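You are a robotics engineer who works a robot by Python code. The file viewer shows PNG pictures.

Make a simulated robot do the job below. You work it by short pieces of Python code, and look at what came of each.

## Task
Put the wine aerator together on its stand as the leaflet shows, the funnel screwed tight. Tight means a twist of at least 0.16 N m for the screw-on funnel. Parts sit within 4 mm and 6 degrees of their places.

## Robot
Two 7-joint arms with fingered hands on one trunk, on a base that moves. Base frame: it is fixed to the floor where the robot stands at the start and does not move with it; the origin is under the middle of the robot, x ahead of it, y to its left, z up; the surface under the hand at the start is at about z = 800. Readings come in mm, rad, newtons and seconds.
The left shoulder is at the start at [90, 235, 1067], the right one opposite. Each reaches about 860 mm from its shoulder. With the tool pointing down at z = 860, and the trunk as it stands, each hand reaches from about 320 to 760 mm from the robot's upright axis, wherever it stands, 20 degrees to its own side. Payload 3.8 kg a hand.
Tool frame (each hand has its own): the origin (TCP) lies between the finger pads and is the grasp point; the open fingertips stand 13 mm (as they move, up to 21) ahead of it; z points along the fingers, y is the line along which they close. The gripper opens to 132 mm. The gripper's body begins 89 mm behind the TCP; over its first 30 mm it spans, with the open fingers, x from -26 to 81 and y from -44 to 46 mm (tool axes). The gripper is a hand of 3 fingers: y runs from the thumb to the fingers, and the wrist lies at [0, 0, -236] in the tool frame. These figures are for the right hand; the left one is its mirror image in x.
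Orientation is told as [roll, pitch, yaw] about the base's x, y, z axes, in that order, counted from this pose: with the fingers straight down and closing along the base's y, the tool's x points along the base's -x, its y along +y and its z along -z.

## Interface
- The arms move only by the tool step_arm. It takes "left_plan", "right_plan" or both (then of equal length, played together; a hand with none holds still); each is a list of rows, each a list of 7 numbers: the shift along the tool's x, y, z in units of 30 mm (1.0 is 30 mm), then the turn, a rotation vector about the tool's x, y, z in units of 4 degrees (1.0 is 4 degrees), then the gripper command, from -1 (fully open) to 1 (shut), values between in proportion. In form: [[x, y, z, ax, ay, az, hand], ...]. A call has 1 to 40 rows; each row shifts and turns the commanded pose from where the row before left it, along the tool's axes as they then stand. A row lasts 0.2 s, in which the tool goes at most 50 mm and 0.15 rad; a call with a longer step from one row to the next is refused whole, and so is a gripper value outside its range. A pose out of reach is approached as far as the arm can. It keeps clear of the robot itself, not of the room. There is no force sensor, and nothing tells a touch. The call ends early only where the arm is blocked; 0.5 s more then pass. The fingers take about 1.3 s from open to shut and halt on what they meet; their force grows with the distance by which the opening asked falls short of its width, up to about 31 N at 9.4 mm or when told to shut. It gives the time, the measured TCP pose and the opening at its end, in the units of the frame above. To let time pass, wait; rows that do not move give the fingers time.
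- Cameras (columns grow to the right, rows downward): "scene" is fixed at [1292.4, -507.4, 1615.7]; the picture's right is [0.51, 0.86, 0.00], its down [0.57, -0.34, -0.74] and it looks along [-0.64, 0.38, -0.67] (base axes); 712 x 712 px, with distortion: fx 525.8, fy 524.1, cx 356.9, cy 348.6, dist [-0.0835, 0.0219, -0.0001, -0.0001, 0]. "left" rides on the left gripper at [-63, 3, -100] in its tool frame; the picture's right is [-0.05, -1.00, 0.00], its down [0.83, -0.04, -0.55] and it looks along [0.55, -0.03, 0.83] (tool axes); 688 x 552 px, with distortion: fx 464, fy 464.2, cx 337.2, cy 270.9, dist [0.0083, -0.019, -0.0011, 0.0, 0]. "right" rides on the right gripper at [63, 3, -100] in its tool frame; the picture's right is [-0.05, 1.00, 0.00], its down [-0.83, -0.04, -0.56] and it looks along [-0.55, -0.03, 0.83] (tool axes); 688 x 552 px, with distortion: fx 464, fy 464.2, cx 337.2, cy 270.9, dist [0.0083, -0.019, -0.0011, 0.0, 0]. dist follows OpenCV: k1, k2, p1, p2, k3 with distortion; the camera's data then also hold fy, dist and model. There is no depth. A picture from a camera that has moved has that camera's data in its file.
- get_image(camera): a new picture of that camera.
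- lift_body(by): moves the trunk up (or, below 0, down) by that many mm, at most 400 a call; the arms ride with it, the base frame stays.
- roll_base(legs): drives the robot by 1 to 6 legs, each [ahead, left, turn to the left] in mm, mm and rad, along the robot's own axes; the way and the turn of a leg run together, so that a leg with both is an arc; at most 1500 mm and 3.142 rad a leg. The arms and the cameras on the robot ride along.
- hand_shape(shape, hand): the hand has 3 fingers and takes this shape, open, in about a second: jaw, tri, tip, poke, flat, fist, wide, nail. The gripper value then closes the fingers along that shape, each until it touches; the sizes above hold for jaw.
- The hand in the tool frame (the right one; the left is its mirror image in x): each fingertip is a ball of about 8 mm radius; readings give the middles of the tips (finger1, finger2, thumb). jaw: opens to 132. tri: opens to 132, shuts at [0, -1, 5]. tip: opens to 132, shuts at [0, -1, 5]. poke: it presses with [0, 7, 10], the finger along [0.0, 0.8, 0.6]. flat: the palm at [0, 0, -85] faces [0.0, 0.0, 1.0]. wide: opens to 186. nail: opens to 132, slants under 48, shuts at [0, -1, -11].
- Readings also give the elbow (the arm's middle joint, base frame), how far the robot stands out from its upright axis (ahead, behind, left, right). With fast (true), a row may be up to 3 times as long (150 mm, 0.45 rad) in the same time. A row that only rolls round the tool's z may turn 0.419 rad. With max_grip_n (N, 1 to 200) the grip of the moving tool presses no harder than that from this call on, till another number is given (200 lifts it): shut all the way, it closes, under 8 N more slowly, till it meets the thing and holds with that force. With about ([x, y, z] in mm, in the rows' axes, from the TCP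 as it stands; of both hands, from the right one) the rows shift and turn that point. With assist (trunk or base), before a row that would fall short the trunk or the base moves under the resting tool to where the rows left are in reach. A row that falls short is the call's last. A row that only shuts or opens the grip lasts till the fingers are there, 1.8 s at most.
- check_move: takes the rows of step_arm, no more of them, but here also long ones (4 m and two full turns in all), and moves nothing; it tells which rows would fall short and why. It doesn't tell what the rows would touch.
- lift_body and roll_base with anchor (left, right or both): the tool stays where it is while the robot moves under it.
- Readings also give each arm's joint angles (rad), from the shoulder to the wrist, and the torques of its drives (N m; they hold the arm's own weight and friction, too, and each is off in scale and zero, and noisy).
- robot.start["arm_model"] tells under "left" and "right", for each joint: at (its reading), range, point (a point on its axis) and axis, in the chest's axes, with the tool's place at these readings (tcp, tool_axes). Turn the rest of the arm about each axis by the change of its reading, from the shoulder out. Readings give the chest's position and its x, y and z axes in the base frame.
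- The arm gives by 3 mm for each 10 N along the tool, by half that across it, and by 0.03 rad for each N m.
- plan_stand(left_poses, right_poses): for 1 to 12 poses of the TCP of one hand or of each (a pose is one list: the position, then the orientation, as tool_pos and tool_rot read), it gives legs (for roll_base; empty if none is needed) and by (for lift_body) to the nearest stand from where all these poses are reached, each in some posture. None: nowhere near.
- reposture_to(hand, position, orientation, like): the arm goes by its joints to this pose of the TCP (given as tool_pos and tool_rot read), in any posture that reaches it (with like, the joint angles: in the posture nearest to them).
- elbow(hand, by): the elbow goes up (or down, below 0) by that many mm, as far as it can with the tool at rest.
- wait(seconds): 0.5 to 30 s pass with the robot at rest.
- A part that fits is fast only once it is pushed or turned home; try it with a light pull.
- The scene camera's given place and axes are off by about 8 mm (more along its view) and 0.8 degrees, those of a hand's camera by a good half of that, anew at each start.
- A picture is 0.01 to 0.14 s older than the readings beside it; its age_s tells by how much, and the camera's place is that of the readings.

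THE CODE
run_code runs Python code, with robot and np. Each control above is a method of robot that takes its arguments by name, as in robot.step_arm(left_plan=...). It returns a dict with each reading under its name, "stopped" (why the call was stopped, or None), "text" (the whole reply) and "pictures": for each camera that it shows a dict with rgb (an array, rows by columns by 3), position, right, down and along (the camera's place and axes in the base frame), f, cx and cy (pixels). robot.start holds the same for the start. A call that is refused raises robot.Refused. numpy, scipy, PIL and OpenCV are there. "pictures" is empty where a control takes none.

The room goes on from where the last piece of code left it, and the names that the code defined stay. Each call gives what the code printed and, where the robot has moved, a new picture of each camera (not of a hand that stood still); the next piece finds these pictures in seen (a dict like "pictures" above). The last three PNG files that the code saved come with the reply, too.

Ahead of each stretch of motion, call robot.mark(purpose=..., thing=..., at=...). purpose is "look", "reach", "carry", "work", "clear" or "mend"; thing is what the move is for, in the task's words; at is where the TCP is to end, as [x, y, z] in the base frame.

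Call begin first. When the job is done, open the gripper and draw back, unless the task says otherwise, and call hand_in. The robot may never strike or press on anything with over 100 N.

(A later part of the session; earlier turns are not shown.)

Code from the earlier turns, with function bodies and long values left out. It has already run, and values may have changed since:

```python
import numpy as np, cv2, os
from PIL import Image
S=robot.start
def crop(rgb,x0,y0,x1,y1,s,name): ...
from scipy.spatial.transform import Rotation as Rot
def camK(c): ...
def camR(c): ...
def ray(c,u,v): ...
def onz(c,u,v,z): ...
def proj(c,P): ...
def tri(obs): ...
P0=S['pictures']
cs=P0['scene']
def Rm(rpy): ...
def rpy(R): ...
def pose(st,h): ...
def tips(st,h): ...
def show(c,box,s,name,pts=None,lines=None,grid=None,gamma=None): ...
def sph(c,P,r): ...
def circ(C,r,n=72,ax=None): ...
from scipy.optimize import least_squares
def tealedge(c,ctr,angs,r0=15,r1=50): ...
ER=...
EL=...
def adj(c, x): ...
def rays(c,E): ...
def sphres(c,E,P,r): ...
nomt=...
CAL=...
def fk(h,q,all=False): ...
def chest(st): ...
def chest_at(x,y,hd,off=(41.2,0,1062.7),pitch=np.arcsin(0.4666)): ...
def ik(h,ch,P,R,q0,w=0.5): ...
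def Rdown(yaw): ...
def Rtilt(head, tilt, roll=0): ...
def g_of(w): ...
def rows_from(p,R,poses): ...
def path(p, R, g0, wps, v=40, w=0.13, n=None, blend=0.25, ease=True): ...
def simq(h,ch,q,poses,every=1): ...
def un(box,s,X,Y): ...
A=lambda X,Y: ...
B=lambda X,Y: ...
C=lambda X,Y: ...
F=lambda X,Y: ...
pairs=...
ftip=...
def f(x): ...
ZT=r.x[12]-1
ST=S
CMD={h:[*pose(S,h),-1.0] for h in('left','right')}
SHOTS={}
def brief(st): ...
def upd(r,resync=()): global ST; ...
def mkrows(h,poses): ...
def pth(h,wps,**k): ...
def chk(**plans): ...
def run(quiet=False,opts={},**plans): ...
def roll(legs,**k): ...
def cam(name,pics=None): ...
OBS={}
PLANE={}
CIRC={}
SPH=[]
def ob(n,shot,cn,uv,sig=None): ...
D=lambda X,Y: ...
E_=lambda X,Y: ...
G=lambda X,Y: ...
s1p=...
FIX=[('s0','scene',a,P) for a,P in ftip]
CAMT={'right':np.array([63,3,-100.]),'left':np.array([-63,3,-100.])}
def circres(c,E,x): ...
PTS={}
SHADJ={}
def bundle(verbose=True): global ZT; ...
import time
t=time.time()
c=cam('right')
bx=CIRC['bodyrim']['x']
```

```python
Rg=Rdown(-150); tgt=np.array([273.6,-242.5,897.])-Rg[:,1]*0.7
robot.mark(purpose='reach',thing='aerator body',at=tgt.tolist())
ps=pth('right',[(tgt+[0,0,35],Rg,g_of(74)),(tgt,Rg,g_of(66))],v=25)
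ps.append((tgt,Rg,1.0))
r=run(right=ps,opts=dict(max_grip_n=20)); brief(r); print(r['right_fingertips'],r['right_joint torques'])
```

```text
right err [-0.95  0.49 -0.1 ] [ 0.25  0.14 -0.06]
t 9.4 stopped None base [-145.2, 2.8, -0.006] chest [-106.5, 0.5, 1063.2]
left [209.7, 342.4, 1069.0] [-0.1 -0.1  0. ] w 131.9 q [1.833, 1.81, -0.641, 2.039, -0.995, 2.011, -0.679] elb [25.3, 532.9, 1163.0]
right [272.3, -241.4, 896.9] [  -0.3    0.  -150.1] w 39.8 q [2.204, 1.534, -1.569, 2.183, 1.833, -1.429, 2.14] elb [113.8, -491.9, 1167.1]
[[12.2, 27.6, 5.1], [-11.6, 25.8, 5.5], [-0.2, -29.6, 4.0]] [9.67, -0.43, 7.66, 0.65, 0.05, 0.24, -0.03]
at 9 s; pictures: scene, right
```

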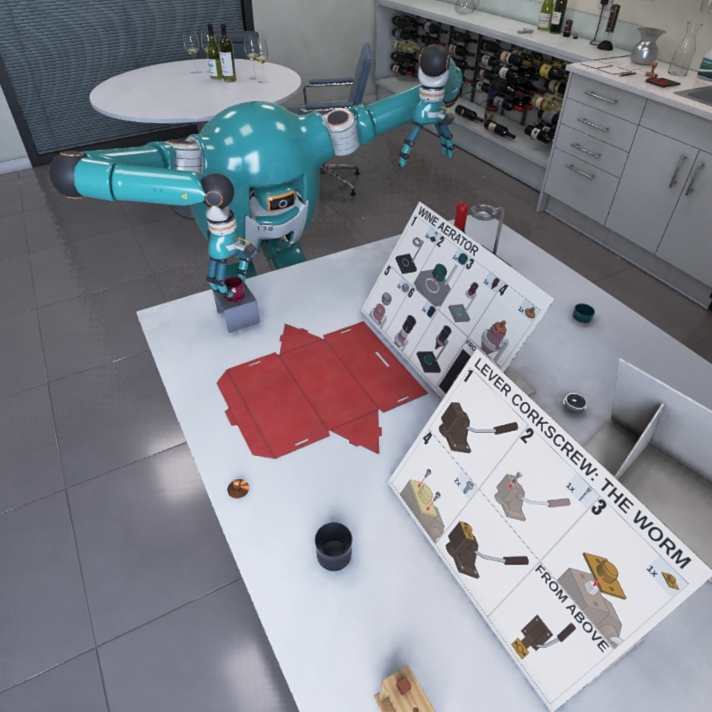

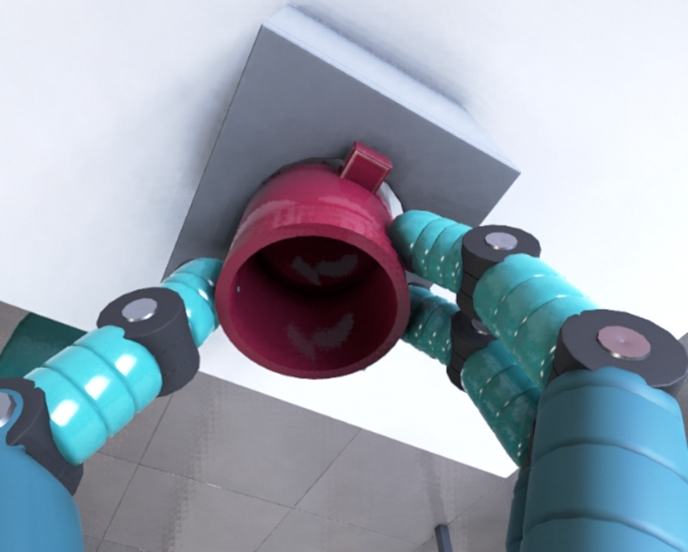

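```python
SHOTS['s3']=(dict(seen),ST)
c=cam('right')
show(c,(150,0,530,400),2.7,'a.png',grid=20,gamma=0.7,lines=[proj(c,circ(bx[:3],bx[3])),proj(c,circ(bx[:3],20.3))],pts=proj(c,[PTS['h1'],PTS['h2'],PTS['h4']]))
print(proj(c,PTS['tc']))
```

```text
[[504.09 474.13]]
at 9 s; pictures: a.png
```

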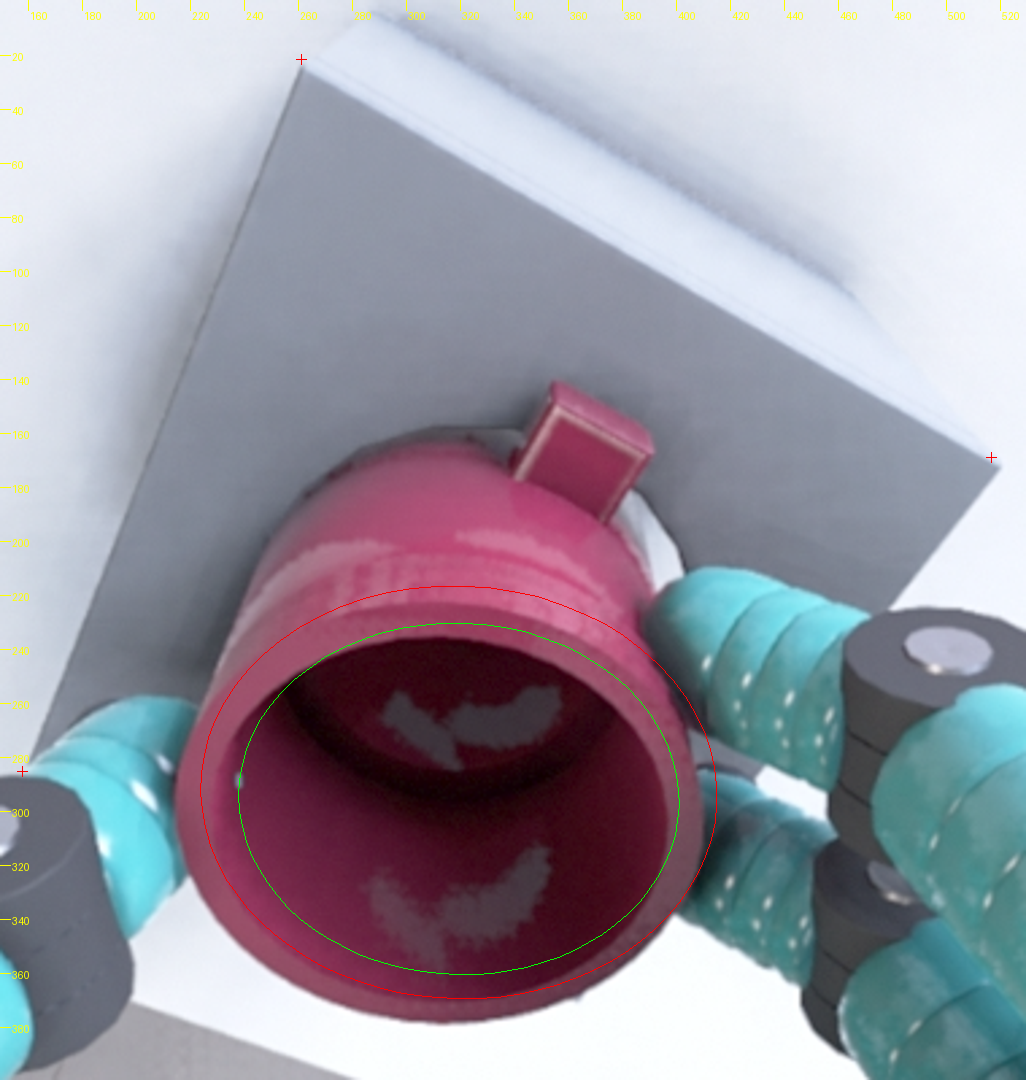

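```python
H_=lambda X,Y:un((150,0),2.7,X,Y)
ob('h2','s3','right',H_(303,66)); ob('h1','s3','right',H_(1001,465))
t=time.time(); bundle(); print(time.time()-t)
def camS(s,cn): return adj(SHOTS[s][0][cn],CAL[cn]+(SHADJ.get((s,cn),0) if cn!='scene' else 0))
c=camS('s3','right'); bx=CIRC['bodyrim']['x']
Eb=[H_(*p) for p in[(176,810),(704,830),(440,602),(450,1023),(250,660),(630,665),(260,958),(625,965)]]
r=least_squares(lambda x:circres(c,Eb,np.r_[x,bx[3]]),bx[:3]); print(r.x,r.fun)
p,R=pose(ST,'right'); BODY_T=R.T@(r.x-p); print('rim in tool',BODY_T)
Q=np.array([onz(c,*H_(*q),r.x[2]-28) for q in[(557,404),(648,456),(516,478),(606,521)]]); m=Q[:2].mean(0)-r.x; m2=Q[:2].mean(0)-Q[2:].mean(0)
print(np.degrees(np.arctan2(m[1],m[0])),np.degrees(np.arctan2(m2[1],m2[0])),np.hypot(*m[:2]),np.linalg.norm(Q[0]-Q[1]))
cs2=cam('scene'); print('cup',onz(cs2,584,313,ZT+14))
show(cs2,(565,295,605,330),20,'a.png',grid=5,gamma=0.7)
qL=np.array(ST['left_joint angles']); qR=np.array(ST['right_joint angles'])
for Y in(340,400):
    ch=chest_at(-145,Y,0,off=(38.5,-2,1063.5)); print('Y',Y)
    p0=np.array([210,340+Y,1069.])
    ps=path(p0,Rdown(0),-1,[([560,570,960],Rtilt(-15,60),0),([705,503,822],Rtilt(-15,65),0),([690,520,860],Rtilt(-15,65),0),([380,590,865],Rtilt(-15,65),0),([280,470,865],Rtilt(-15,65),0),([391,408,842],Rtilt(-15,65),0)],v=80,w=0.3)
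    simq('left',ch,qL,ps,2)
    ps=path(np.array([270,Y-243,1100.]),Rdown(-150),1,[([300,Y-200,1100],Rdown(-60),1),([391,408,1100],Rdown(30),1),([391,408,1005],Rdown(30),1)],v=60,w=0.4)
    simq('right',ch,qR,ps,3)
```

```text
scene [-2.13 -4.92  4.79 -0.51  0.12 -0.36] +- [4.44 4.78 2.97 0.22 0.19 0.12]
right [ 5.31 -8.58 -1.96 -0.05  0.2   0.28] +- [0.9  0.69 0.76 0.16 0.19 0.17]
left [ 2.53  0.36  5.18 -0.03 -0.    0.25] +- [1.43 1.1  1.42 0.44 0.44 0.38]
ZT 801.9675527028264 1.377216671672894 rms 0.3482304029141144
bodyrim [ 273.77 -242.54  904.62   23.66] +- [1.   0.73 1.93 0.3 ]
outliers []
7.275222301483154
[ 273.59 -240.53  906.97] [ 0.04  0.58  0.46 -0.98 -0.29 -0.68  0.6   0.12]
rim in tool [  1.55  -0.17 -10.07]
-2.332647138427492 -1.5174608177878133 31.263813450098276 10.378434341297192
cup [705.37 499.18 815.97]
Y 340
0 [ 245.  669. 1058.] [ 1.81  1.77 -0.65  2.05 -1.11  1.91 -0.71] err 0.0 elbow [  38.  868. 1159.]
2 [ 387.  624. 1014.] [ 1.67  1.63 -0.71  2.05 -1.58  1.45 -0.78] err 0.0 elbow [  79.  859. 1127.]
4 [527. 579. 966.] [ 1.49  1.38 -0.78  1.91 -2.17  0.97 -0.77] err 0.0 elbow [ 130.  835. 1058.]
6 [644. 531. 881.] [ 1.48  0.99 -0.88  1.43 -2.49  0.67 -0.82] err 0.0 elbow [194. 756. 982.]
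8 [659. 524. 852.] [ 1.45  0.91 -0.87  1.32 -2.59  0.58 -0.8 ] err 0.0 elbow [199. 738. 960.]
10 [518. 559. 863.] [ 1.1   1.22 -0.69  1.97 -2.76  0.79 -0.54] err 0.0 elbow [107. 834. 963.]
12 [377. 563. 865.] [ 0.56  1.2  -0.25  2.46 -2.86  1.01 -0.58] err 0.0 elbow [  4. 863. 918.]
14 [316. 469. 860.] [ 0.38 -0.4   0.16  2.51 -2.86  1.27 -2.18] err 37.8 elbow [-103.  450.  756.]
16 [391. 408. 842.] [ 0.53 -0.4   0.16  2.29 -2.86  1.18 -2.19] err 44.6 elbow [-62. 444. 758.]
0 [ 274.  102. 1100.] [ 2.54  1.45 -1.38  1.84  2.15 -1.89  1.9 ] err 0.0 elbow [ 112. -124. 1227.]
3 [ 295.  135. 1100.] [ 2.43  1.32 -1.24  1.76  2.1  -1.93  0.84] err 0.0 elbow [ 148.  -98. 1219.]
6 [ 341.  260. 1100.] [ 2.4   0.91 -1.18  1.46  1.98 -1.94 -0.03] err 0.0 elbow [ 217.   15. 1218.]
9 [ 387.  397. 1077.] [ 2.45  0.43 -1.2   0.9   1.81 -1.92 -1.02] err 0.0 elbow [ 230.  166. 1206.]
11 [ 391.  408. 1005.] [ 2.33  0.44 -1.23  1.04  1.77 -1.8  -0.95] err 0.0 elbow [ 246.  157. 1169.]
Y 400
0 [ 244.  723. 1058.] [ 1.82  1.75 -0.65  2.05 -1.1   1.92 -0.68] err 0.0 elbow [  43.  926. 1158.]
2 [ 381.  657. 1016.] [ 1.72  1.54 -0.71  2.08 -1.6   1.53 -0.7 ] err 0.0 elbow [ 102.  908. 1122.]
4 [517. 591. 971.] [ 1.58  1.28 -0.82  1.94 -2.21  1.12 -0.67] err 0.0 elbow [ 159.  872. 1055.]
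6 [635. 535. 889.] [ 1.54  0.91 -0.93  1.47 -2.59  0.78 -0.7 ] err 0.0 elbow [211. 791. 983.]
8 [665. 522. 851.] [ 1.52  0.78 -0.94  1.27 -2.7   0.64 -0.69] err 0.0 elbow [219. 758. 958.]
10 [525. 557. 863.] [ 1.24  1.08 -0.81  1.96 -2.84  0.92 -0.47] err 0.0 elbow [146. 857. 951.]
12 [380. 565. 865.] [ 0.63  0.63 -0.15  2.45 -2.86  1.3  -1.08] err 7.0 elbow [ 15. 804. 788.]
14 [315. 470. 860.] [ 2.67  0.34 -2.57  2.51 -2.86  1.53  1.41] err 13.0 elbow [ 209.  544. 1236.]
16 [391. 408. 842.] [ 2.66  0.31 -2.53  2.22 -2.84  1.26  1.32] err 0.0 elbow [ 208.  536. 1231.]
0 [ 274.  162. 1100.] [ 2.54  1.45 -1.38  1.84  2.15 -1.89  1.9 ] err 0.0 elbow [ 112.  -64. 1227.]
3 [ 296.  196. 1100.] [ 2.42  1.31 -1.24  1.76  2.1  -1.93  0.83] err 0.0 elbow [ 149.  -37. 1219.]
6 [ 351.  317. 1100.] [ 2.39  0.89 -1.16  1.42  1.95 -1.96 -0.24] err 0.0 elbow [ 219.   78. 1214.]
9 [ 391.  408. 1033.] [ 2.32  0.61 -1.19  1.18  1.79 -1.86 -0.95] err 0.0 elbow [ 247.  162. 1179.]
10 [ 391.  408. 1005.] [ 2.27  0.62 -1.21  1.24  1.77 -1.81 -0.93] err 0.0 elbow [ 251.  155. 1165.]
at 9 s; pictures: a.png
```

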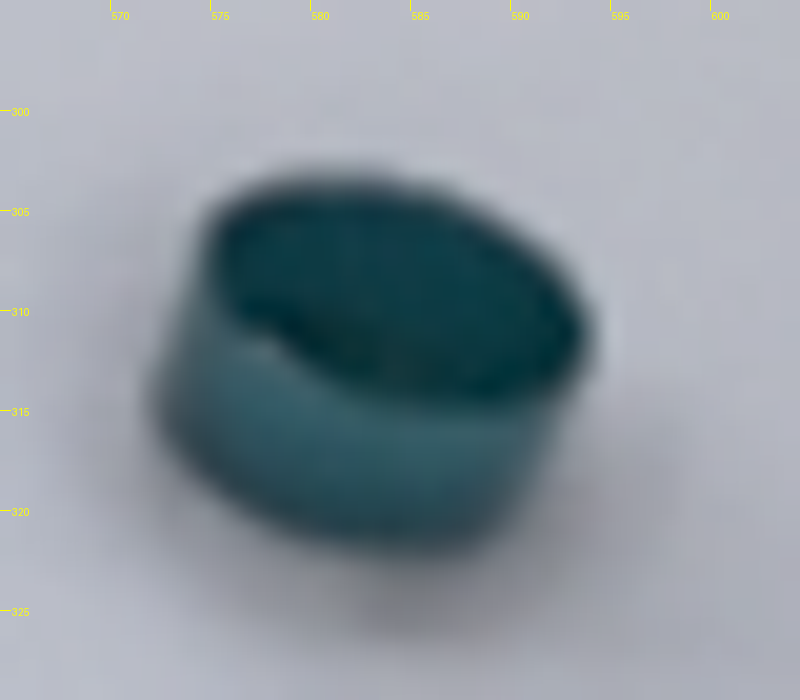

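```python
def rel(ps,base_from,base_to):
    # express poses planned for the stand base_to as they would be for the stand base_from
    Ra=Rot.from_euler('z',base_from[2]-base_to[2]).as_matrix(); a=np.array([*base_from[:2],0]); b=np.array([*base_to[:2],0])
    return [(Ra@(np.array(P)-b)+a,Ra@R,g) for P,R,g in ps]
bnow=ST['robot x, y, heading']
def cupway(hc,hp,tilt):
    u=np.array([np.cos(np.radians(hc)),np.sin(np.radians(hc)),0]); v=np.array([np.cos(np.radians(hp)),np.sin(np.radians(hp)),0])
    cup=np.array([705,500,822.]); pl=np.array([391,408,838.])
    a=[(cup-u*110+[0,0,90],Rtilt(hc,tilt),0),(cup,Rtilt(hc,tilt),0),(cup+[0,0,40],Rtilt(hc,tilt),0),(np.array([400,590,865.]),Rtilt((hc+hp)/2,tilt),0),(np.array([305,520,865.]),Rtilt(hp,tilt),0),(pl-v*85+[0,0,15],Rtilt(hp,tilt),0),(pl,Rtilt(hp,tilt),0)]
    return a
for b in([-145,400,0],[-200,400,0],[-200,300,0],[-150,350,0.25]):
  for hp in(-10,10):
    w=rel(cupway(-20,hp,67),bnow,b)
    r=robot.check_move(left_plan=rows_from(*CMD['left'][:2],w)); print(b,hp,r['text'].split('left fingertips')[0][:420])
```

```text
[-145, 400, 0] -10 left hand would fall short: row 5, 6, 7 (row 5: joint 5 at its end (1 is at the shoulder); short by 114.0 mm and 0.087 rad; another posture of the arm reaches the last pose; with assist the robot looks for a place from which the rows are in reach)

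[-145, 400, 0] 10 left hand would fall short: row 4, 5, 6, 7 (row 4: joint 5 at its end (1 is at the shoulder); short by 182.0 mm and 0.14 rad; another posture of the arm reaches the last pose; with assist the robot looks for a place from which the rows are in reach)

[-200, 400, 0] -10 left hand would fall short: row 2, 3 (row 2: the arm is stretched; short by 20.0 mm and 0.0 rad; another posture of the arm reaches the last pose; with assist the robot looks for a place from which the rows are in reach)

[-200, 400, 0] 10 left hand would fall short: row 2, 3 (row 2: the arm is stretched; short by 20.0 mm and 0.0 rad; another posture of the arm reaches the last pose; with assist the robot looks for a place from which the rows are in reach)

[-200, 300, 0] -10 left hand would fall short: row 2, 3, 5, 6, 7 (row 2: the arm is stretched; short by 16.0 mm and 0.0 rad; another posture of the arm reaches the last pose; with assist the robot looks for a place from which the rows are in reach)

[-200, 300, 0] 10 left hand would fall short: row 2, 3, 5 (row 2: the arm is stretched; short by 16.0 mm and 0.0 rad; another posture of the arm reaches the last pose; with assist the robot looks for a place from which the rows are in reach)

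[-150, 350, 0.25] -10 left hand would fall short: row 2, 3 (row 2: the arm is stretched; short by 30.0 mm and 0.0 rad; another posture of the arm reaches the last pose; with assist the robot looks for a place from which the rows are in reach)

[-150, 350, 0.25] 10 left hand would fall short: row 2, 3 (row 2: the arm is stretched; short by 30.0 mm and 0.0 rad; another posture of the arm reaches the last pose; with assist the robot looks for a place from which the rows are in reach)
at 9 s; pictures: scene
```

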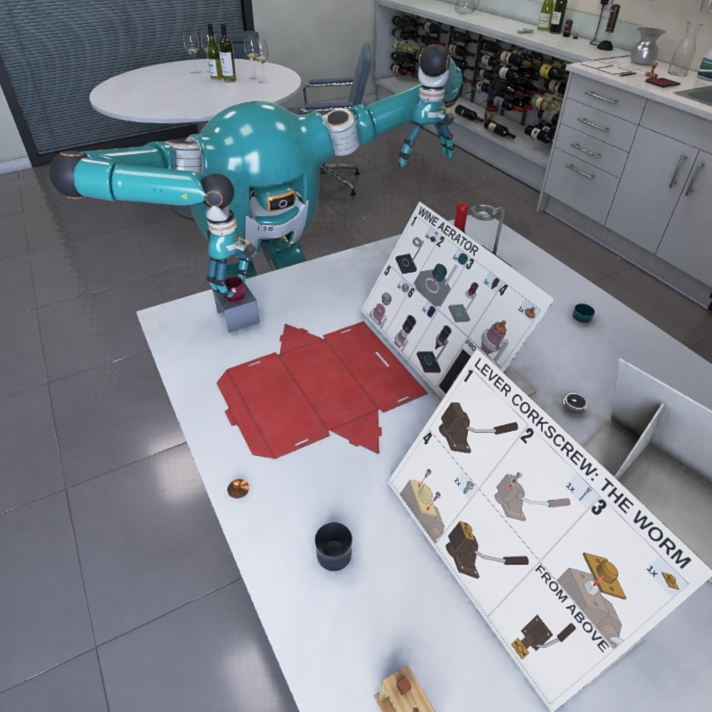

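```python
def cupway(hc,hp,tilt,ro=10):
    u=np.array([np.cos(np.radians(hc)),np.sin(np.radians(hc)),0]); v=np.array([np.cos(np.radians(hp)),np.sin(np.radians(hp)),0])
    cup=np.array([701,501,822.]); pl=np.array([387,408,838.])
    a=[(cup-u*110+[0,0,90],Rtilt(hc,tilt,ro),0),(cup,Rtilt(hc,tilt,ro),0),(cup+[-20,10,40],Rtilt(hc,tilt,ro),0),(np.array([400,575,865.]),Rtilt((hc+hp)/2,tilt,ro),0),(np.array([315,520,865.]),Rtilt(hp,tilt,ro),0),(pl-v*75+[0,0,15],Rtilt(hp,tilt,ro),0),(pl,Rtilt(hp,tilt,ro),0),(pl-v*80+[0,0,10],Rtilt(hp,tilt,ro),0)]
    return a
bw=[(np.array([272,-241,1000.]),Rdown(-150),1),(np.array([260,-230,1090.]),Rdown(-60),1)]
for b in([-165,400,0],[-175,400,0],[-175,450,0],[-175,500,0],[-130,400,0.15],[-110,420,0.25],[-140,470,0.1]):
  for hp in(-12,0):
    w=rel(cupway(-18,hp,67),bnow,b)
    r=robot.check_move(left_plan=rows_from(*CMD['left'][:2],w)); print(b,hp,r['text'].split('left fingertips')[0][:130].strip())
  w=bw+rel([(np.array([391,408,1085.]),Rdown(30),1),(np.array([391,408,1000.]),Rdown(30),1)],bnow,b)
  r=robot.check_move(right_plan=rows_from(*CMD['right'][:2],w)); print('   R',r['text'].split('right fingertips')[0][:130].strip())
```

```text
[-165, 400, 0] -12 left hand would fall short: row 4, 5, 6, 7, 8 (row 4: joint 5 at its end (1 is at the shoulder); short by 47.0 mm and 0.017 rad; a
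[-165, 400, 0] 0 left hand would fall short: row 4, 5, 6, 7, 8 (row 4: joint 5 at its end (1 is at the shoulder); short by 149.0 mm and 0.087 rad;
   R every row is in reach
[-175, 400, 0] -12 left hand would fall short: row 4, 5, 6, 7, 8 (row 4: joint 5 at its end (1 is at the shoulder); short by 34.0 mm and 0.0 rad; ano
[-175, 400, 0] 0 left hand would fall short: row 4, 5, 6, 7, 8 (row 4: joint 5 at its end (1 is at the shoulder); short by 141.0 mm and 0.07 rad; a
   R every row is in reach
[-175, 450, 0] -12 left hand would fall short: row 4, 5, 6, 7, 8 (row 4: joint 5 at its end (1 is at the shoulder); short by 160.0 mm and 0.017 rad;
[-175, 450, 0] 0 left hand would fall short: row 4, 5, 6, 7, 8 (row 4: joint 5 at its end (1 is at the shoulder); short by 189.0 mm and 0.105 rad;
   R every row is in reach
[-175, 500, 0] -12 left hand would fall short: row 2, 4, 5, 6, 7, 8 (row 2: the arm is stretched; short by 6.0 mm and 0.0 rad; another posture of the
[-175, 500, 0] 0 left hand would fall short: row 2, 4, 5 (row 2: the arm is stretched; short by 6.0 mm and 0.0 rad; another posture of the arm reac
   R every row is in reach
[-130, 400, 0.15] -12 left hand would fall short: row 4, 5, 6, 7, 8 (row 4: joint 5 at its end (1 is at the shoulder); short by 90.0 mm and 0.017 rad; a
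[-130, 400, 0.15] 0 left hand would fall short: row 4, 5, 6, 7, 8 (row 4: joint 5 at its end (1 is at the shoulder); short by 163.0 mm and 0.105 rad;
   R every row is in reach
[-110, 420, 0.25] -12 left hand would fall short: row 4, 5, 6, 7, 8 (row 4: joint 5 at its end (1 is at the shoulder); short by 147.0 mm and 0.017 rad;
[-110, 420, 0.25] 0 left hand would fall short: row 4, 5, 6, 7, 8 (row 4: joint 5 at its end (1 is at the shoulder); short by 187.0 mm and 0.105 rad;
   R every row is in reach
[-140, 470, 0.1] -12 left hand would fall short: row 4, 5, 6, 7, 8 (row 4: joint 5 at its end (1 is at the shoulder); short by 197.0 mm and 0.035 rad;
[-140, 470, 0.1] 0 left hand would fall short: row 4, 5, 6 (row 4: joint 5 at its end (1 is at the shoulder); short by 210.0 mm and 0.122 rad; anothe
   R every row is in reach
at 9 s; pictures: scene
```

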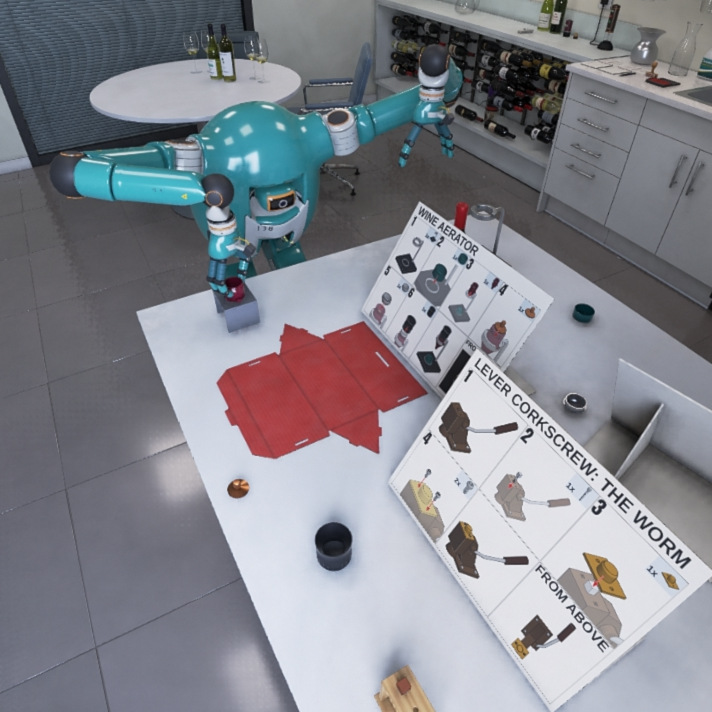

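```python
p=CMD['right'][0].copy()
robot.mark(purpose='carry',thing='aerator body',at=[270,160,1070])
ps=pth('right',[(p+[0,0,85],Rdown(-150),1),(np.array([270,-235,1070.]),Rdown(-90),1)],v=25,w=0.145,blend=0.15)
print(len(ps)); r=run(right=ps); SHOTS['s4']=(r['pictures'],r)
Image.fromarray(r['pictures']['right']['rgb']).save('a.png')
if not r['stopped'] and r['right_gripper_width']>35:
    r=roll([[-5,400,0.006]])
brief(ST)
```

```text
12
right err [1.1 0.4 1.6] [ 0.06  0.23 -0.01]
Traceback (most recent call last):
  File "code19", line 6, in <module>
    Image.fromarray(r['pictures']['right']['rgb']).save('a.png')
                    ~~~~~~~~~~~~~^^^^^^^^^
KeyError: 'right'
at 12 s; pictures: scene, right
```

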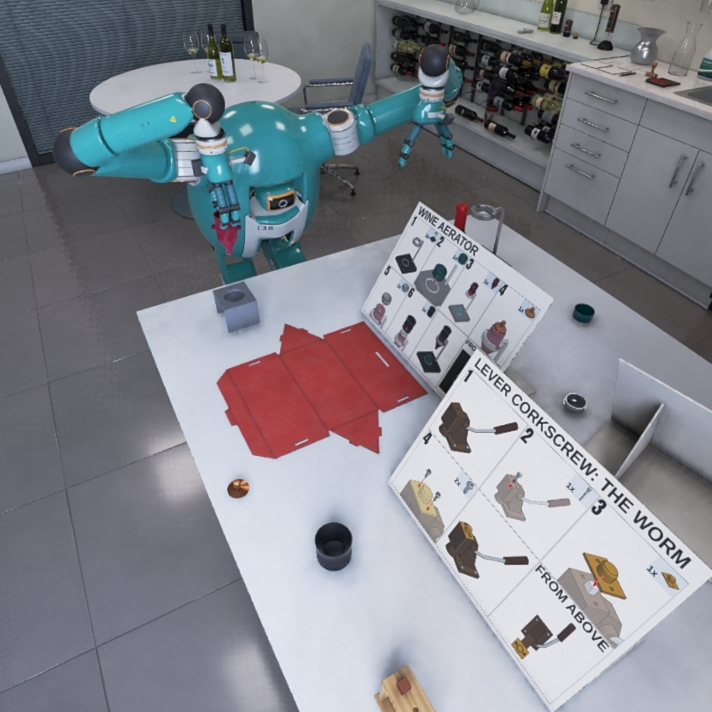

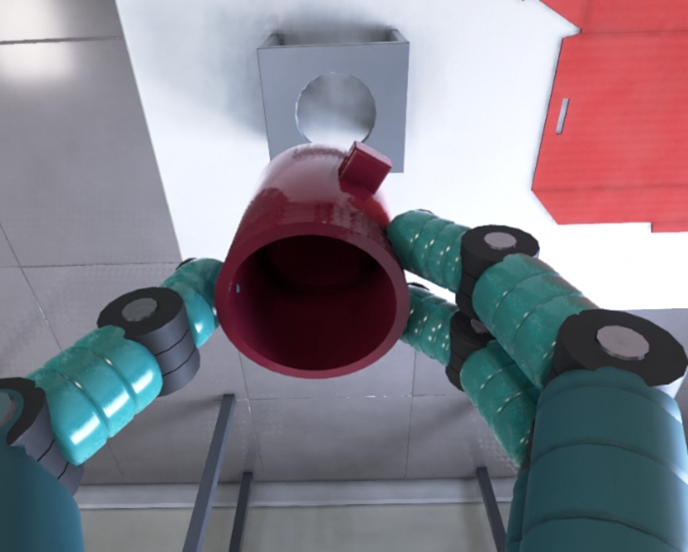

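```python
SHOTS['s4']=(dict(seen),ST); c=cam('right')
for uv in[(229,397),(247,473),(481,469),(350,485)]: print(uv,onz(c,*uv,0))
show(c,(240,0,688,250),2.5,'a.png',grid=20,pts=proj(c,[PTS[n] for n in('h1','h2','h3','h4','red8','red7')]))
r=roll([[-5,400,0.006]]); brief(ST)
```

```text
(229, 397) [ -188.01 -1476.15     0.  ]
(247, 473) [ -198.76 -1951.7      0.  ]
(481, 469) [  794.96 -1982.48     0.  ]
(350, 485) [  235.94 -2066.6      0.  ]
t 16.1 stopped None base [-153.1, 400.7, 0.004] chest [-111.5, 399.9, 1064.7]
left [201.8, 745.7, 1067.4] [-0.2  0.   0.2] w 131.9 q [1.831, 1.812, -0.642, 2.04, -0.997, 2.007, -0.681] elb [13.3, 933.5, 1163.9]
right [266.3, 168.6, 1071.9] [ -0.2   0.  -89.9] w 39.2 q [2.429, 1.47, -1.316, 1.925, 2.117, -1.848, 1.079] elb [113.7, -70.0, 1213.3]
at 16 s; pictures: scene, right, left, a.png
```

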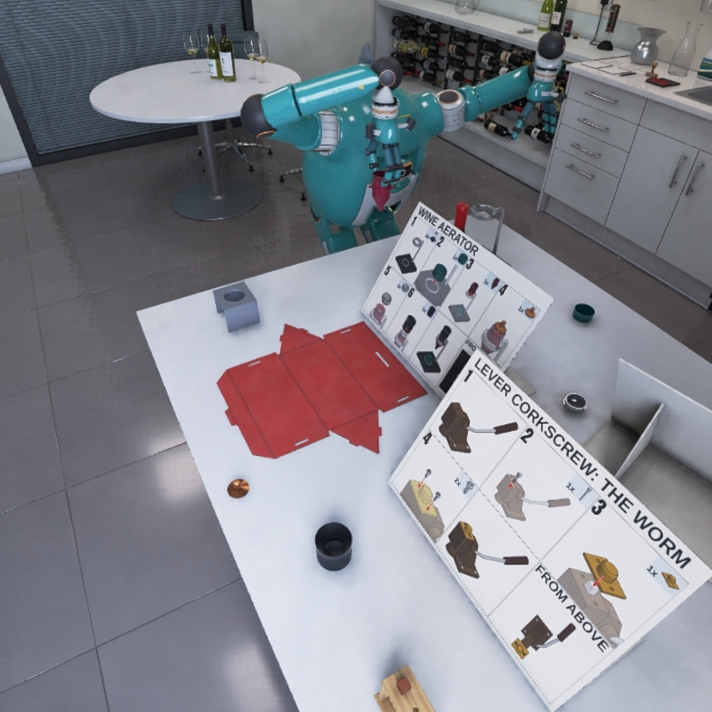

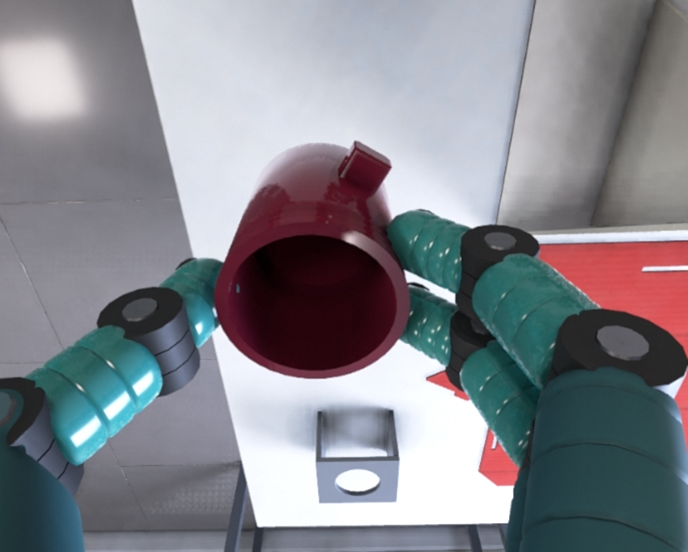

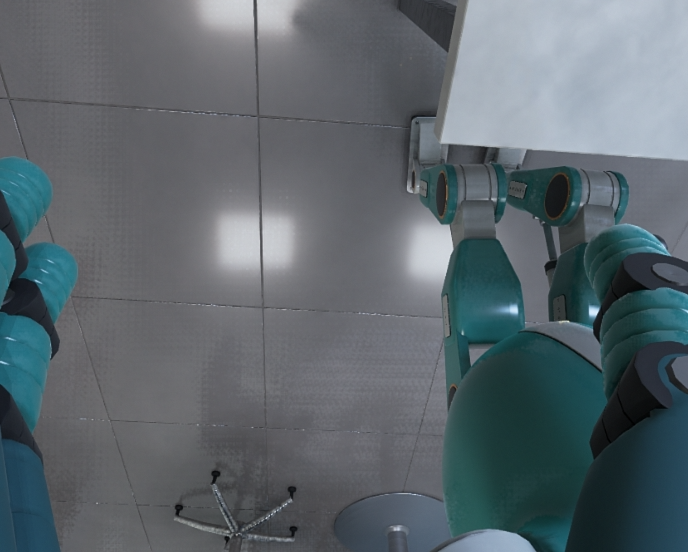

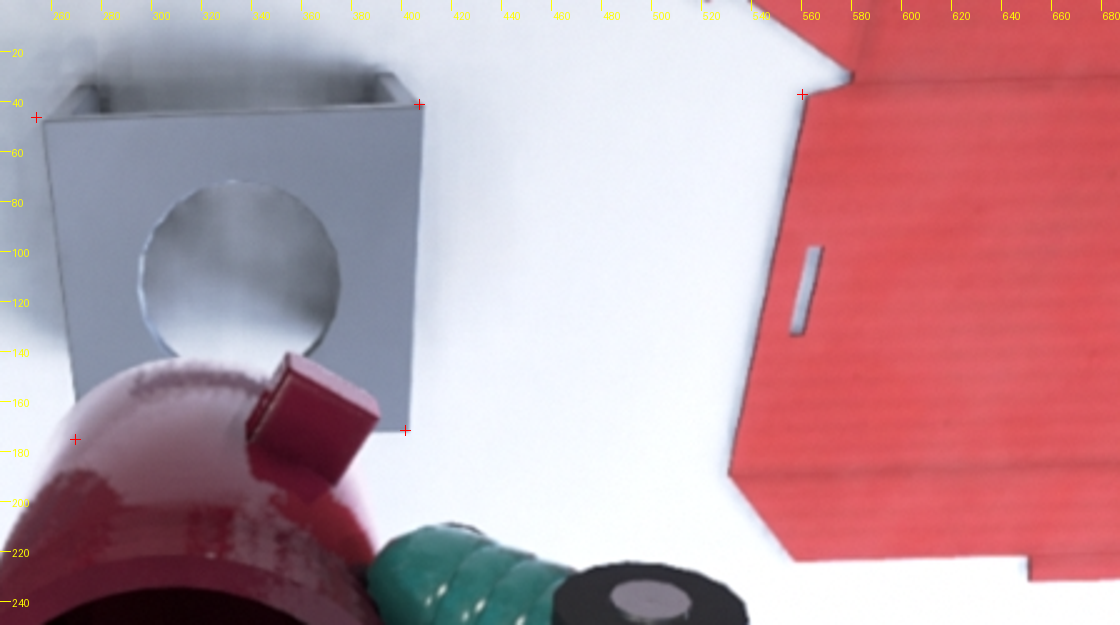

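```python
SHOTS['s5']=(dict(seen),ST)
J=lambda X,Y:un((240,0),2.5,X,Y)
ob('h4','s4','right',J(43,121)); ob('h2','s4','right',J(424,106)); ob('h1','s4','right',J(409,431)); ob('red8','s4','right',J(808,96))
ch=chest(ST); qL=np.array(ST['left_joint angles'])
way=cupway(-18,-8,67)
for q0 in([1.3,1.1,-0.5,1.8,0.5,-0.8,2.2],[1.5,1.3,-0.8,1.9,0.9,-1.0,2.4]):
    P1=np.array([520,610,960.]); R1=Rtilt(-25,62,10)
    q1,e,pts=ik('left',ch,P1,R1,np.array(q0)); print('q1',q1,e,pts[3])
    for s in np.linspace(0,1,9):
        P,R,pts=fk('left',qL+(q1-qL)*s,True); print('  ',np.round(ch[1]@P+ch[0]),np.round((ch[1]@R)[:,2],2),'wrist',np.round(ch[1]@pts[5]+ch[0]))
    ps=path(P1,R1,0,way,v=50,w=0.3); simq('left',ch,q1,ps,2)
```

```text
q1 [ 1.26  1.27 -0.55  1.91  0.96 -0.83  1.96] 0.0018471672238496936 [ 116.95  896.68 1005.18]
   [ 203.  745. 1070.] [ 0. -0. -1.] wrist [ 202.  745. 1306.]
   [ 214.  637. 1071.] [-0.06 -0.43 -0.9 ] wrist [ 227.  739. 1284.]
   [ 222.  548. 1114.] [-0.11 -0.78 -0.62] wrist [ 249.  732. 1260.]
   [ 252.  497. 1179.] [-0.07 -0.97 -0.23] wrist [ 269.  726. 1233.]
   [ 314.  487. 1233.] [ 0.11 -0.99  0.12] wrist [ 287.  720. 1204.]
   [ 400.  511. 1243.] [ 0.41 -0.86  0.3 ] wrist [ 303.  714. 1173.]
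   [ 482.  550. 1194.] [ 0.71 -0.67  0.23] wrist [ 315.  709. 1140.]
   [ 530.  587. 1090.] [ 0.87 -0.49 -0.07] wrist [ 324.  703. 1106.]
   [520. 610. 960.] [ 0.8  -0.37 -0.47] wrist [ 331.  698. 1071.]
0 [536. 595. 950.] [ 1.28  1.19 -0.57  1.87  0.85 -0.85  2.  ] err 0.0 elbow [132. 881. 989.]
2 [599. 540. 908.] [ 1.34  0.88 -0.65  1.64  0.49 -0.84  2.11] err 0.0 elbow [178. 806. 937.]
4 [667. 512. 851.] [ 1.44  0.67 -0.73  1.2   0.47 -0.6   2.02] err 0.0 elbow [208. 739. 929.]
6 [670. 512. 852.] [ 1.45  0.67 -0.73  1.18  0.47 -0.6   2.01] err 0.0 elbow [210. 738. 930.]
8 [583. 533. 863.] [ 1.23  0.82 -0.63  1.67  0.33 -0.84  2.18] err 0.0 elbow [163. 799. 902.]
10 [490. 554. 864.] [ 1.02  0.93 -0.55  2.06  0.23 -1.03  2.31] err 0.0 elbow [109. 845. 886.]
12 [399. 564. 865.] [ 0.83  0.98 -0.51  2.39  0.11 -1.21  2.4 ] err 0.0 elbow [ 62. 871. 874.]
14 [328. 516. 864.] [ 0.37 -0.4  -0.18  2.51 -0.28 -1.22  1.11] err 6.4 elbow [-111.  503.  762.]
16 [322. 436. 853.] [ 0.31 -0.4  -0.47  2.39 -0.56 -1.13  1.33] err 0.0 elbow [-130.  498.  766.]
18 [359. 412. 842.] [ 0.43 -0.4  -0.41  2.23 -0.58 -1.09  1.41] err 0.0 elbow [-97. 495. 764.]
20 [308. 419. 848.] [ 0.27 -0.36 -0.57  2.37 -0.65 -1.12  1.42] err 0.0 elbow [-142.  508.  764.]
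q1 [ 1.43  1.4  -0.83  1.92  0.95 -0.69  2.1 ] 0.0014653255430321147 [ 114.68  904.08 1052.05]
   [ 203.  745. 1070.] [ 0. -0. -1.] wrist [ 202.  745. 1306.]
   [ 211.  644. 1068.] [-0.07 -0.41 -0.91] wrist [ 226.  741. 1283.]
   [ 220.  560. 1104.] [-0.12 -0.75 -0.65] wrist [ 249.  736. 1258.]
   [ 250.  506. 1160.] [-0.08 -0.95 -0.3 ] wrist [ 269.  731. 1231.]
   [ 309.  490. 1207.] [ 0.09 -1.    0.02] wrist [ 287.  725. 1202.]
   [ 391.  505. 1218.] [ 0.38 -0.91  0.2 ] wrist [ 302.  719. 1171.]
   [ 471.  539. 1175.] [ 0.66 -0.73  0.15] wrist [ 315.  712. 1139.]
   [ 522.  578. 1081.] [ 0.84 -0.54 -0.1 ] wrist [ 324.  706. 1105.]
   [520. 610. 960.] [ 0.8  -0.37 -0.47] wrist [ 331.  698. 1071.]
0 [536. 595. 950.] [ 1.44  1.31 -0.83  1.88  0.84 -0.72  2.16] err 0.0 elbow [ 132.  890. 1035.]
2 [599. 540. 908.] [ 1.44  0.98 -0.85  1.64  0.48 -0.77  2.3 ] err 0.0 elbow [184. 820. 974.]
4 [667. 512. 851.] [ 1.52  0.75 -0.93  1.2   0.46 -0.55  2.21] err 0.0 elbow [215. 751. 955.]
6 [670. 512. 852.] [ 1.53  0.74 -0.93  1.19  0.47 -0.54  2.2 ] err 0.0 elbow [217. 749. 956.]
8 [583. 533. 863.] [ 1.34  0.92 -0.82  1.68  0.31 -0.8   2.38] err 0.0 elbow [173. 815. 939.]
10 [490. 554. 864.] [ 1.14  1.06 -0.75  2.07  0.2  -0.99  2.52] err 0.0 elbow [124. 863. 931.]
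12 [399. 564. 865.] [ 0.97  1.14 -0.71  2.39  0.08 -1.19  2.62] err 0.0 elbow [ 84. 891. 927.]
14 [328. 516. 864.] [ 0.37 -0.4  -0.18  2.51 -0.28 -1.22  1.11] err 6.4 elbow [-111.  503.  762.]
16 [322. 436. 853.] [ 0.31 -0.4  -0.47  2.39 -0.56 -1.13  1.33] err 0.0 elbow [-130.  498.  766.]
18 [359. 412. 842.] [ 0.43 -0.4  -0.41  2.23 -0.58 -1.09  1.41] err 0.0 elbow [-97. 495. 764.]
20 [308. 419. 848.] [ 0.27 -0.36 -0.57  2.37 -0.65 -1.12  1.42] err 0.0 elbow [-142.  508.  764.]
at 16 s; pictures: none, as the robot has not moved
```

```python
P1=np.array([540,620,985.]); R1=Rtilt(-30,58,10)
q1,e,pts=ik('left',ch,P1,R1,np.array([1.4,1.35,-0.75,1.85,1.0,-0.8,2.0])); print(q1,e)
robot.mark(purpose='reach',thing='drip cup',at=P1.tolist())
r=robot.hand_shape(shape='tip',hand='left'); upd(r); print(r['left_fingertips'],r['left_gripper_width'])
try:
    r=robot.reposture_to(hand='left',position=P1.tolist(),orientation=rpy(R1).tolist(),like=q1.tolist()); upd(r,('left',)); print(r['text'][:300]); brief(r)
except robot.Refused as e: print('refused',e)
```

```text
[ 1.47  1.33 -0.71  1.74  1.3  -0.8   1.68] 0.001952823599758817
[[-12.1, 73.9, 5.3], [12.4, 73.5, 5.1], [0.4, -75.6, 4.4]] 131.9
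clock: 21.3
left_tool_pos: [540.0, 619.8, 984.5]
left_tool_rot: [0.272, -0.988, -0.843]
left_gripper_width: 131.9
left_shape: tip
left_fingertips: [[-12.1, 73.9, 5.3], [12.4, 73.5, 5.1], [0.4, -75.6, 4.4]]
left_joint angles: [1.452, 1.323, -0.679, 1.738, 1.292, -0.813, 1.677]
left_joint torques: [13
t 21.3 stopped None base [-153.2, 400.3, 0.004] chest [-110.9, 397.8, 1061.7]
left [540.0, 619.8, 984.5] [ 15.6 -56.6 -48.3] w 131.9 q [1.452, 1.323, -0.679, 1.738, 1.292, -0.813, 1.677] elb [129.4, 889.8, 1042.6]
right [266.7, 166.6, 1070.4] [ -0.2   0.1 -89.9] w 38.9 q [2.435, 1.47, -1.312, 1.922, 2.119, -1.852, 1.079] elb [112.2, -70.0, 1211.4]
at 21 s; pictures: scene, left
```

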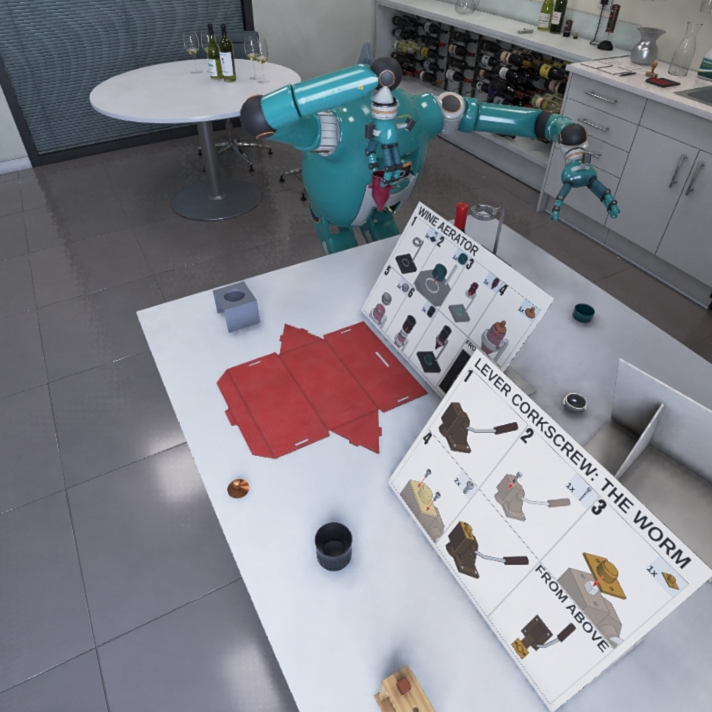

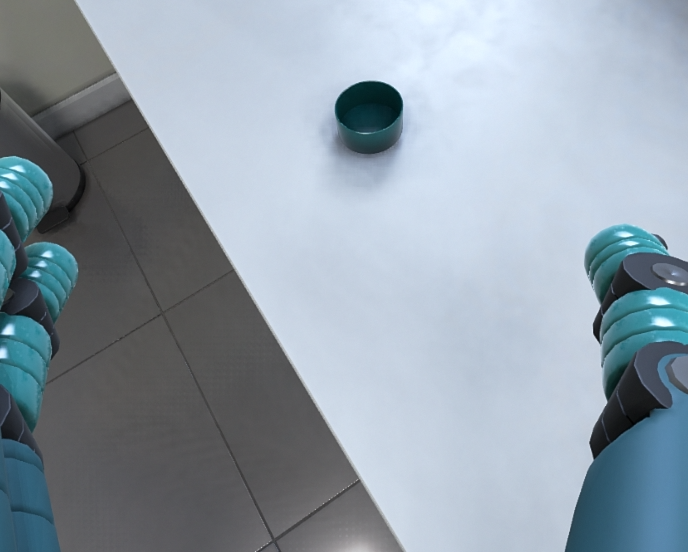

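```python
SHOTS['s6']=(dict(seen),ST); c=cam('left')
for uv in[(60,225),(130,98),(40,150)]: print(uv,onz(c,*uv,0))
print('edge',onz(c,76,0,ZT),onz(c,403,551,ZT))
show(c,(320,65,420,165),10,'a.png',grid=10,gamma=0.6)
show(seen['scene'],(530,120,640,230),9,'b.png',grid=10,lines=[sph(cam('scene'),P,8) for P in tips(ST,'left')])
```

```text
(60, 225) [1561.53 1031.71    0.  ]
(130, 98) [1883.2   666.45    0.  ]
(40, 150) [1874.19  992.44    0.  ]
edge [1015.2   637.56  801.97] [458.01 652.8  801.97]
at 21 s; pictures: a.png, b.png
```

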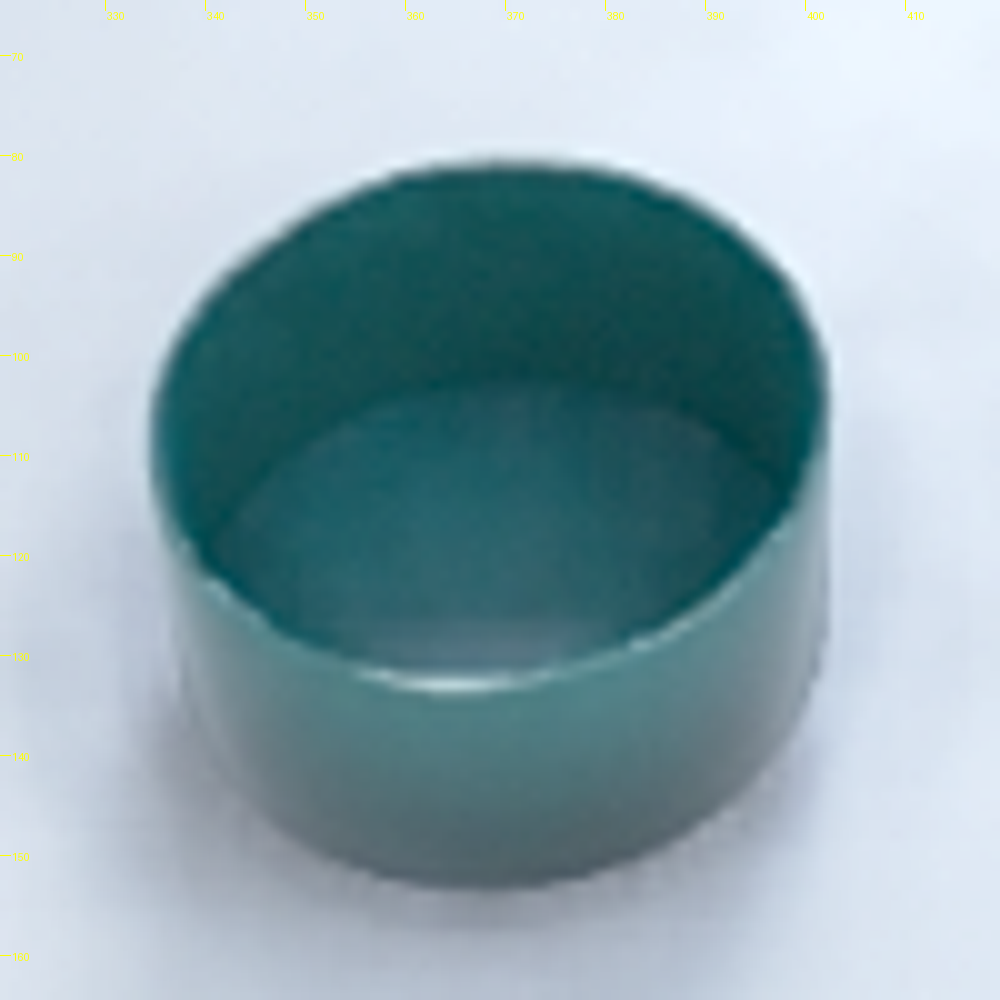

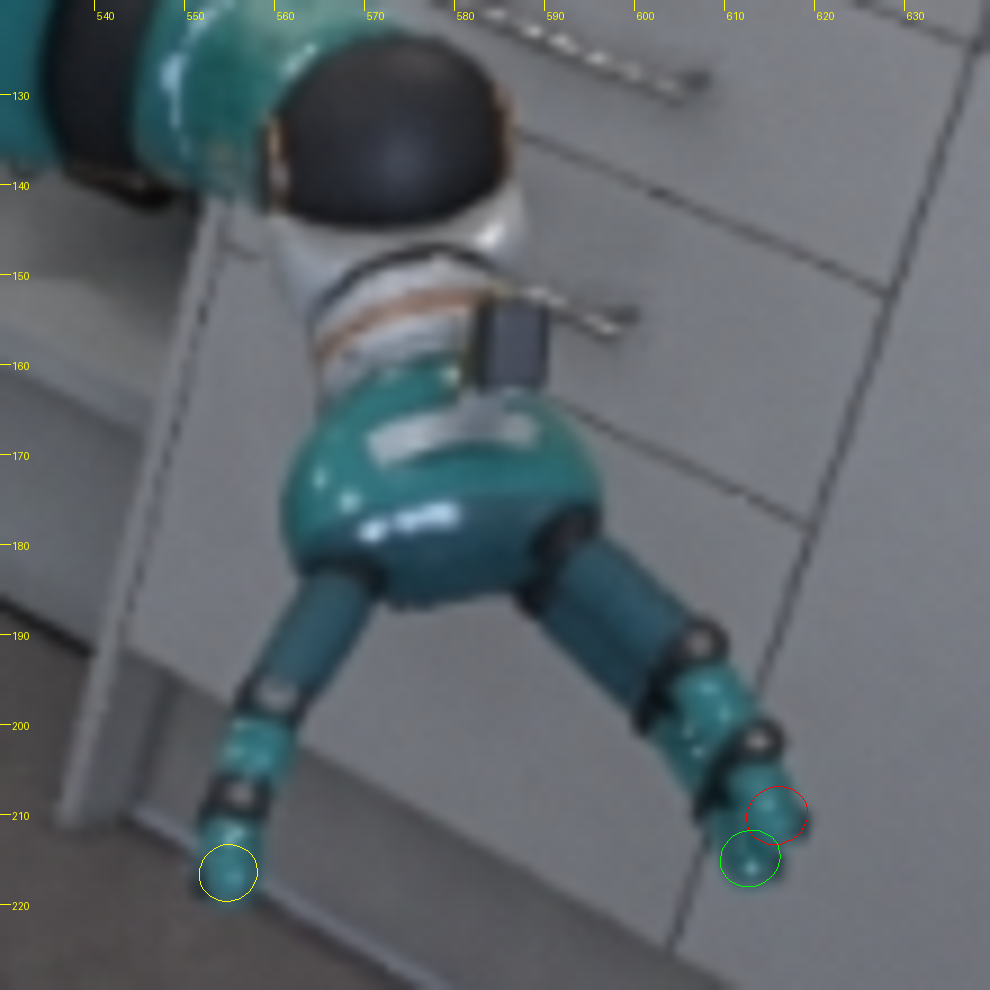

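```python
K=lambda X,Y:un((320,65),10,X,Y); L_=lambda X,Y:un((565,295),20,X,Y); M=lambda X,Y:un((530,120),9,X,Y)
CIRC['cuprim']=dict(x=[705,500,828,25],obs=[('s6','left',[K(*p) for p in[(150,445),(832,405),(520,157),(450,694),(270,238),(735,228),(660,643),(245,612),(190,320),(805,312)]]),('s0','scene',[L_(*p) for p in[(200,245),(596,335),(340,167),(470,195),(560,260),(480,410),(360,388)]])])
FIX+=[('s6','scene',M(229,873),tips(ST,'left')[2]),('s6','scene',M(778,816),tips(ST,'left')[0]),('s6','scene',M(752,860),tips(ST,'left')[1])]
bundle()
c=camS('s6','left'); cx=CIRC['cuprim']['x']
Eb=[K(*p) for p in[(490,890),(330,848),(660,845),(230,765),(770,755)]]
r=least_squares(lambda x:circres(c,Eb,np.r_[cx[:2],x[0],x[1]]),[802,cx[3]]); print('bottom',r.x,r.fun)
r=least_squares(lambda x:circres(c,Eb,np.r_[cx[:2],x[0],cx[3]]),[802]); print('bottom',r.x,r.fun)
def cupway2(hc,hp,tilt,ro=10):
    u=np.array([np.cos(np.radians(hc)),np.sin(np.radians(hc)),0]); v=np.array([np.cos(np.radians(hp)),np.sin(np.radians(hp)),0])
    cup=np.array([701,501,822.]); pl=np.array([387,408,838.])
    return [(cup-u*60+[0,0,50],Rtilt(hc,tilt,ro),0),(cup,Rtilt(hc,tilt,ro),0),(cup+[-20,10,35],Rtilt(hc,tilt,ro),0),(np.array([400,548,855.]),Rtilt((hc+hp)/2,tilt,ro),0),(np.array([330,510,855.]),Rtilt(hp,tilt,ro),0),(pl-v*65+[0,0,15],Rtilt(hp,tilt,ro),0),(pl,Rtilt(hp,tilt,ro),0),(pl-v*70+[0,0,10],Rtilt(hp,tilt,ro),0)]
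for hp in(-10,0,10):
    r=robot.check_move(left_plan=rows_from(*CMD['left'][:2],cupway2(-20,hp,67))); print(hp,r['text'].split('left fingertips')[0][:330].strip())
```

```text
scene [-1.69 -4.19  5.48 -0.46  0.1  -0.36] +- [3.91 4.45 2.07 0.2  0.16 0.09]
right [ 5.49 -8.71 -1.98 -0.07  0.14  0.21] +- [0.79 0.65 0.72 0.13 0.17 0.13]
left [ 2.69  0.17  5.38 -0.12 -0.1   0.2 ] +- [1.32 1.09 1.41 0.43 0.35 0.36]
ZT 802.434553049413 1.1216792257625021 rms 0.34747392124494886
bodyrim [ 274.17 -242.56  905.15   23.59] +- [0.9  0.6  1.77 0.28]
cuprim [698.78 503.61 823.56  24.72] +- [1.37 1.76 1.49 0.26]
outliers []
bottom [799.87  23.69] [-0.25  0.41  0.03  0.03 -0.22]
bottom [801.59] [-0.59  0.37 -0.15  0.67  0.14]
-10 left hand would fall short: row 5 (row 5: joint 4 at its end (1 is at the shoulder); short by 15.0 mm and 0.017 rad; another posture of the arm reaches the last pose; with assist the robot looks for a place from which the rows are in reach)
0 every row is in reach
10 every row is in reach
at 21 s; pictures: scene
```

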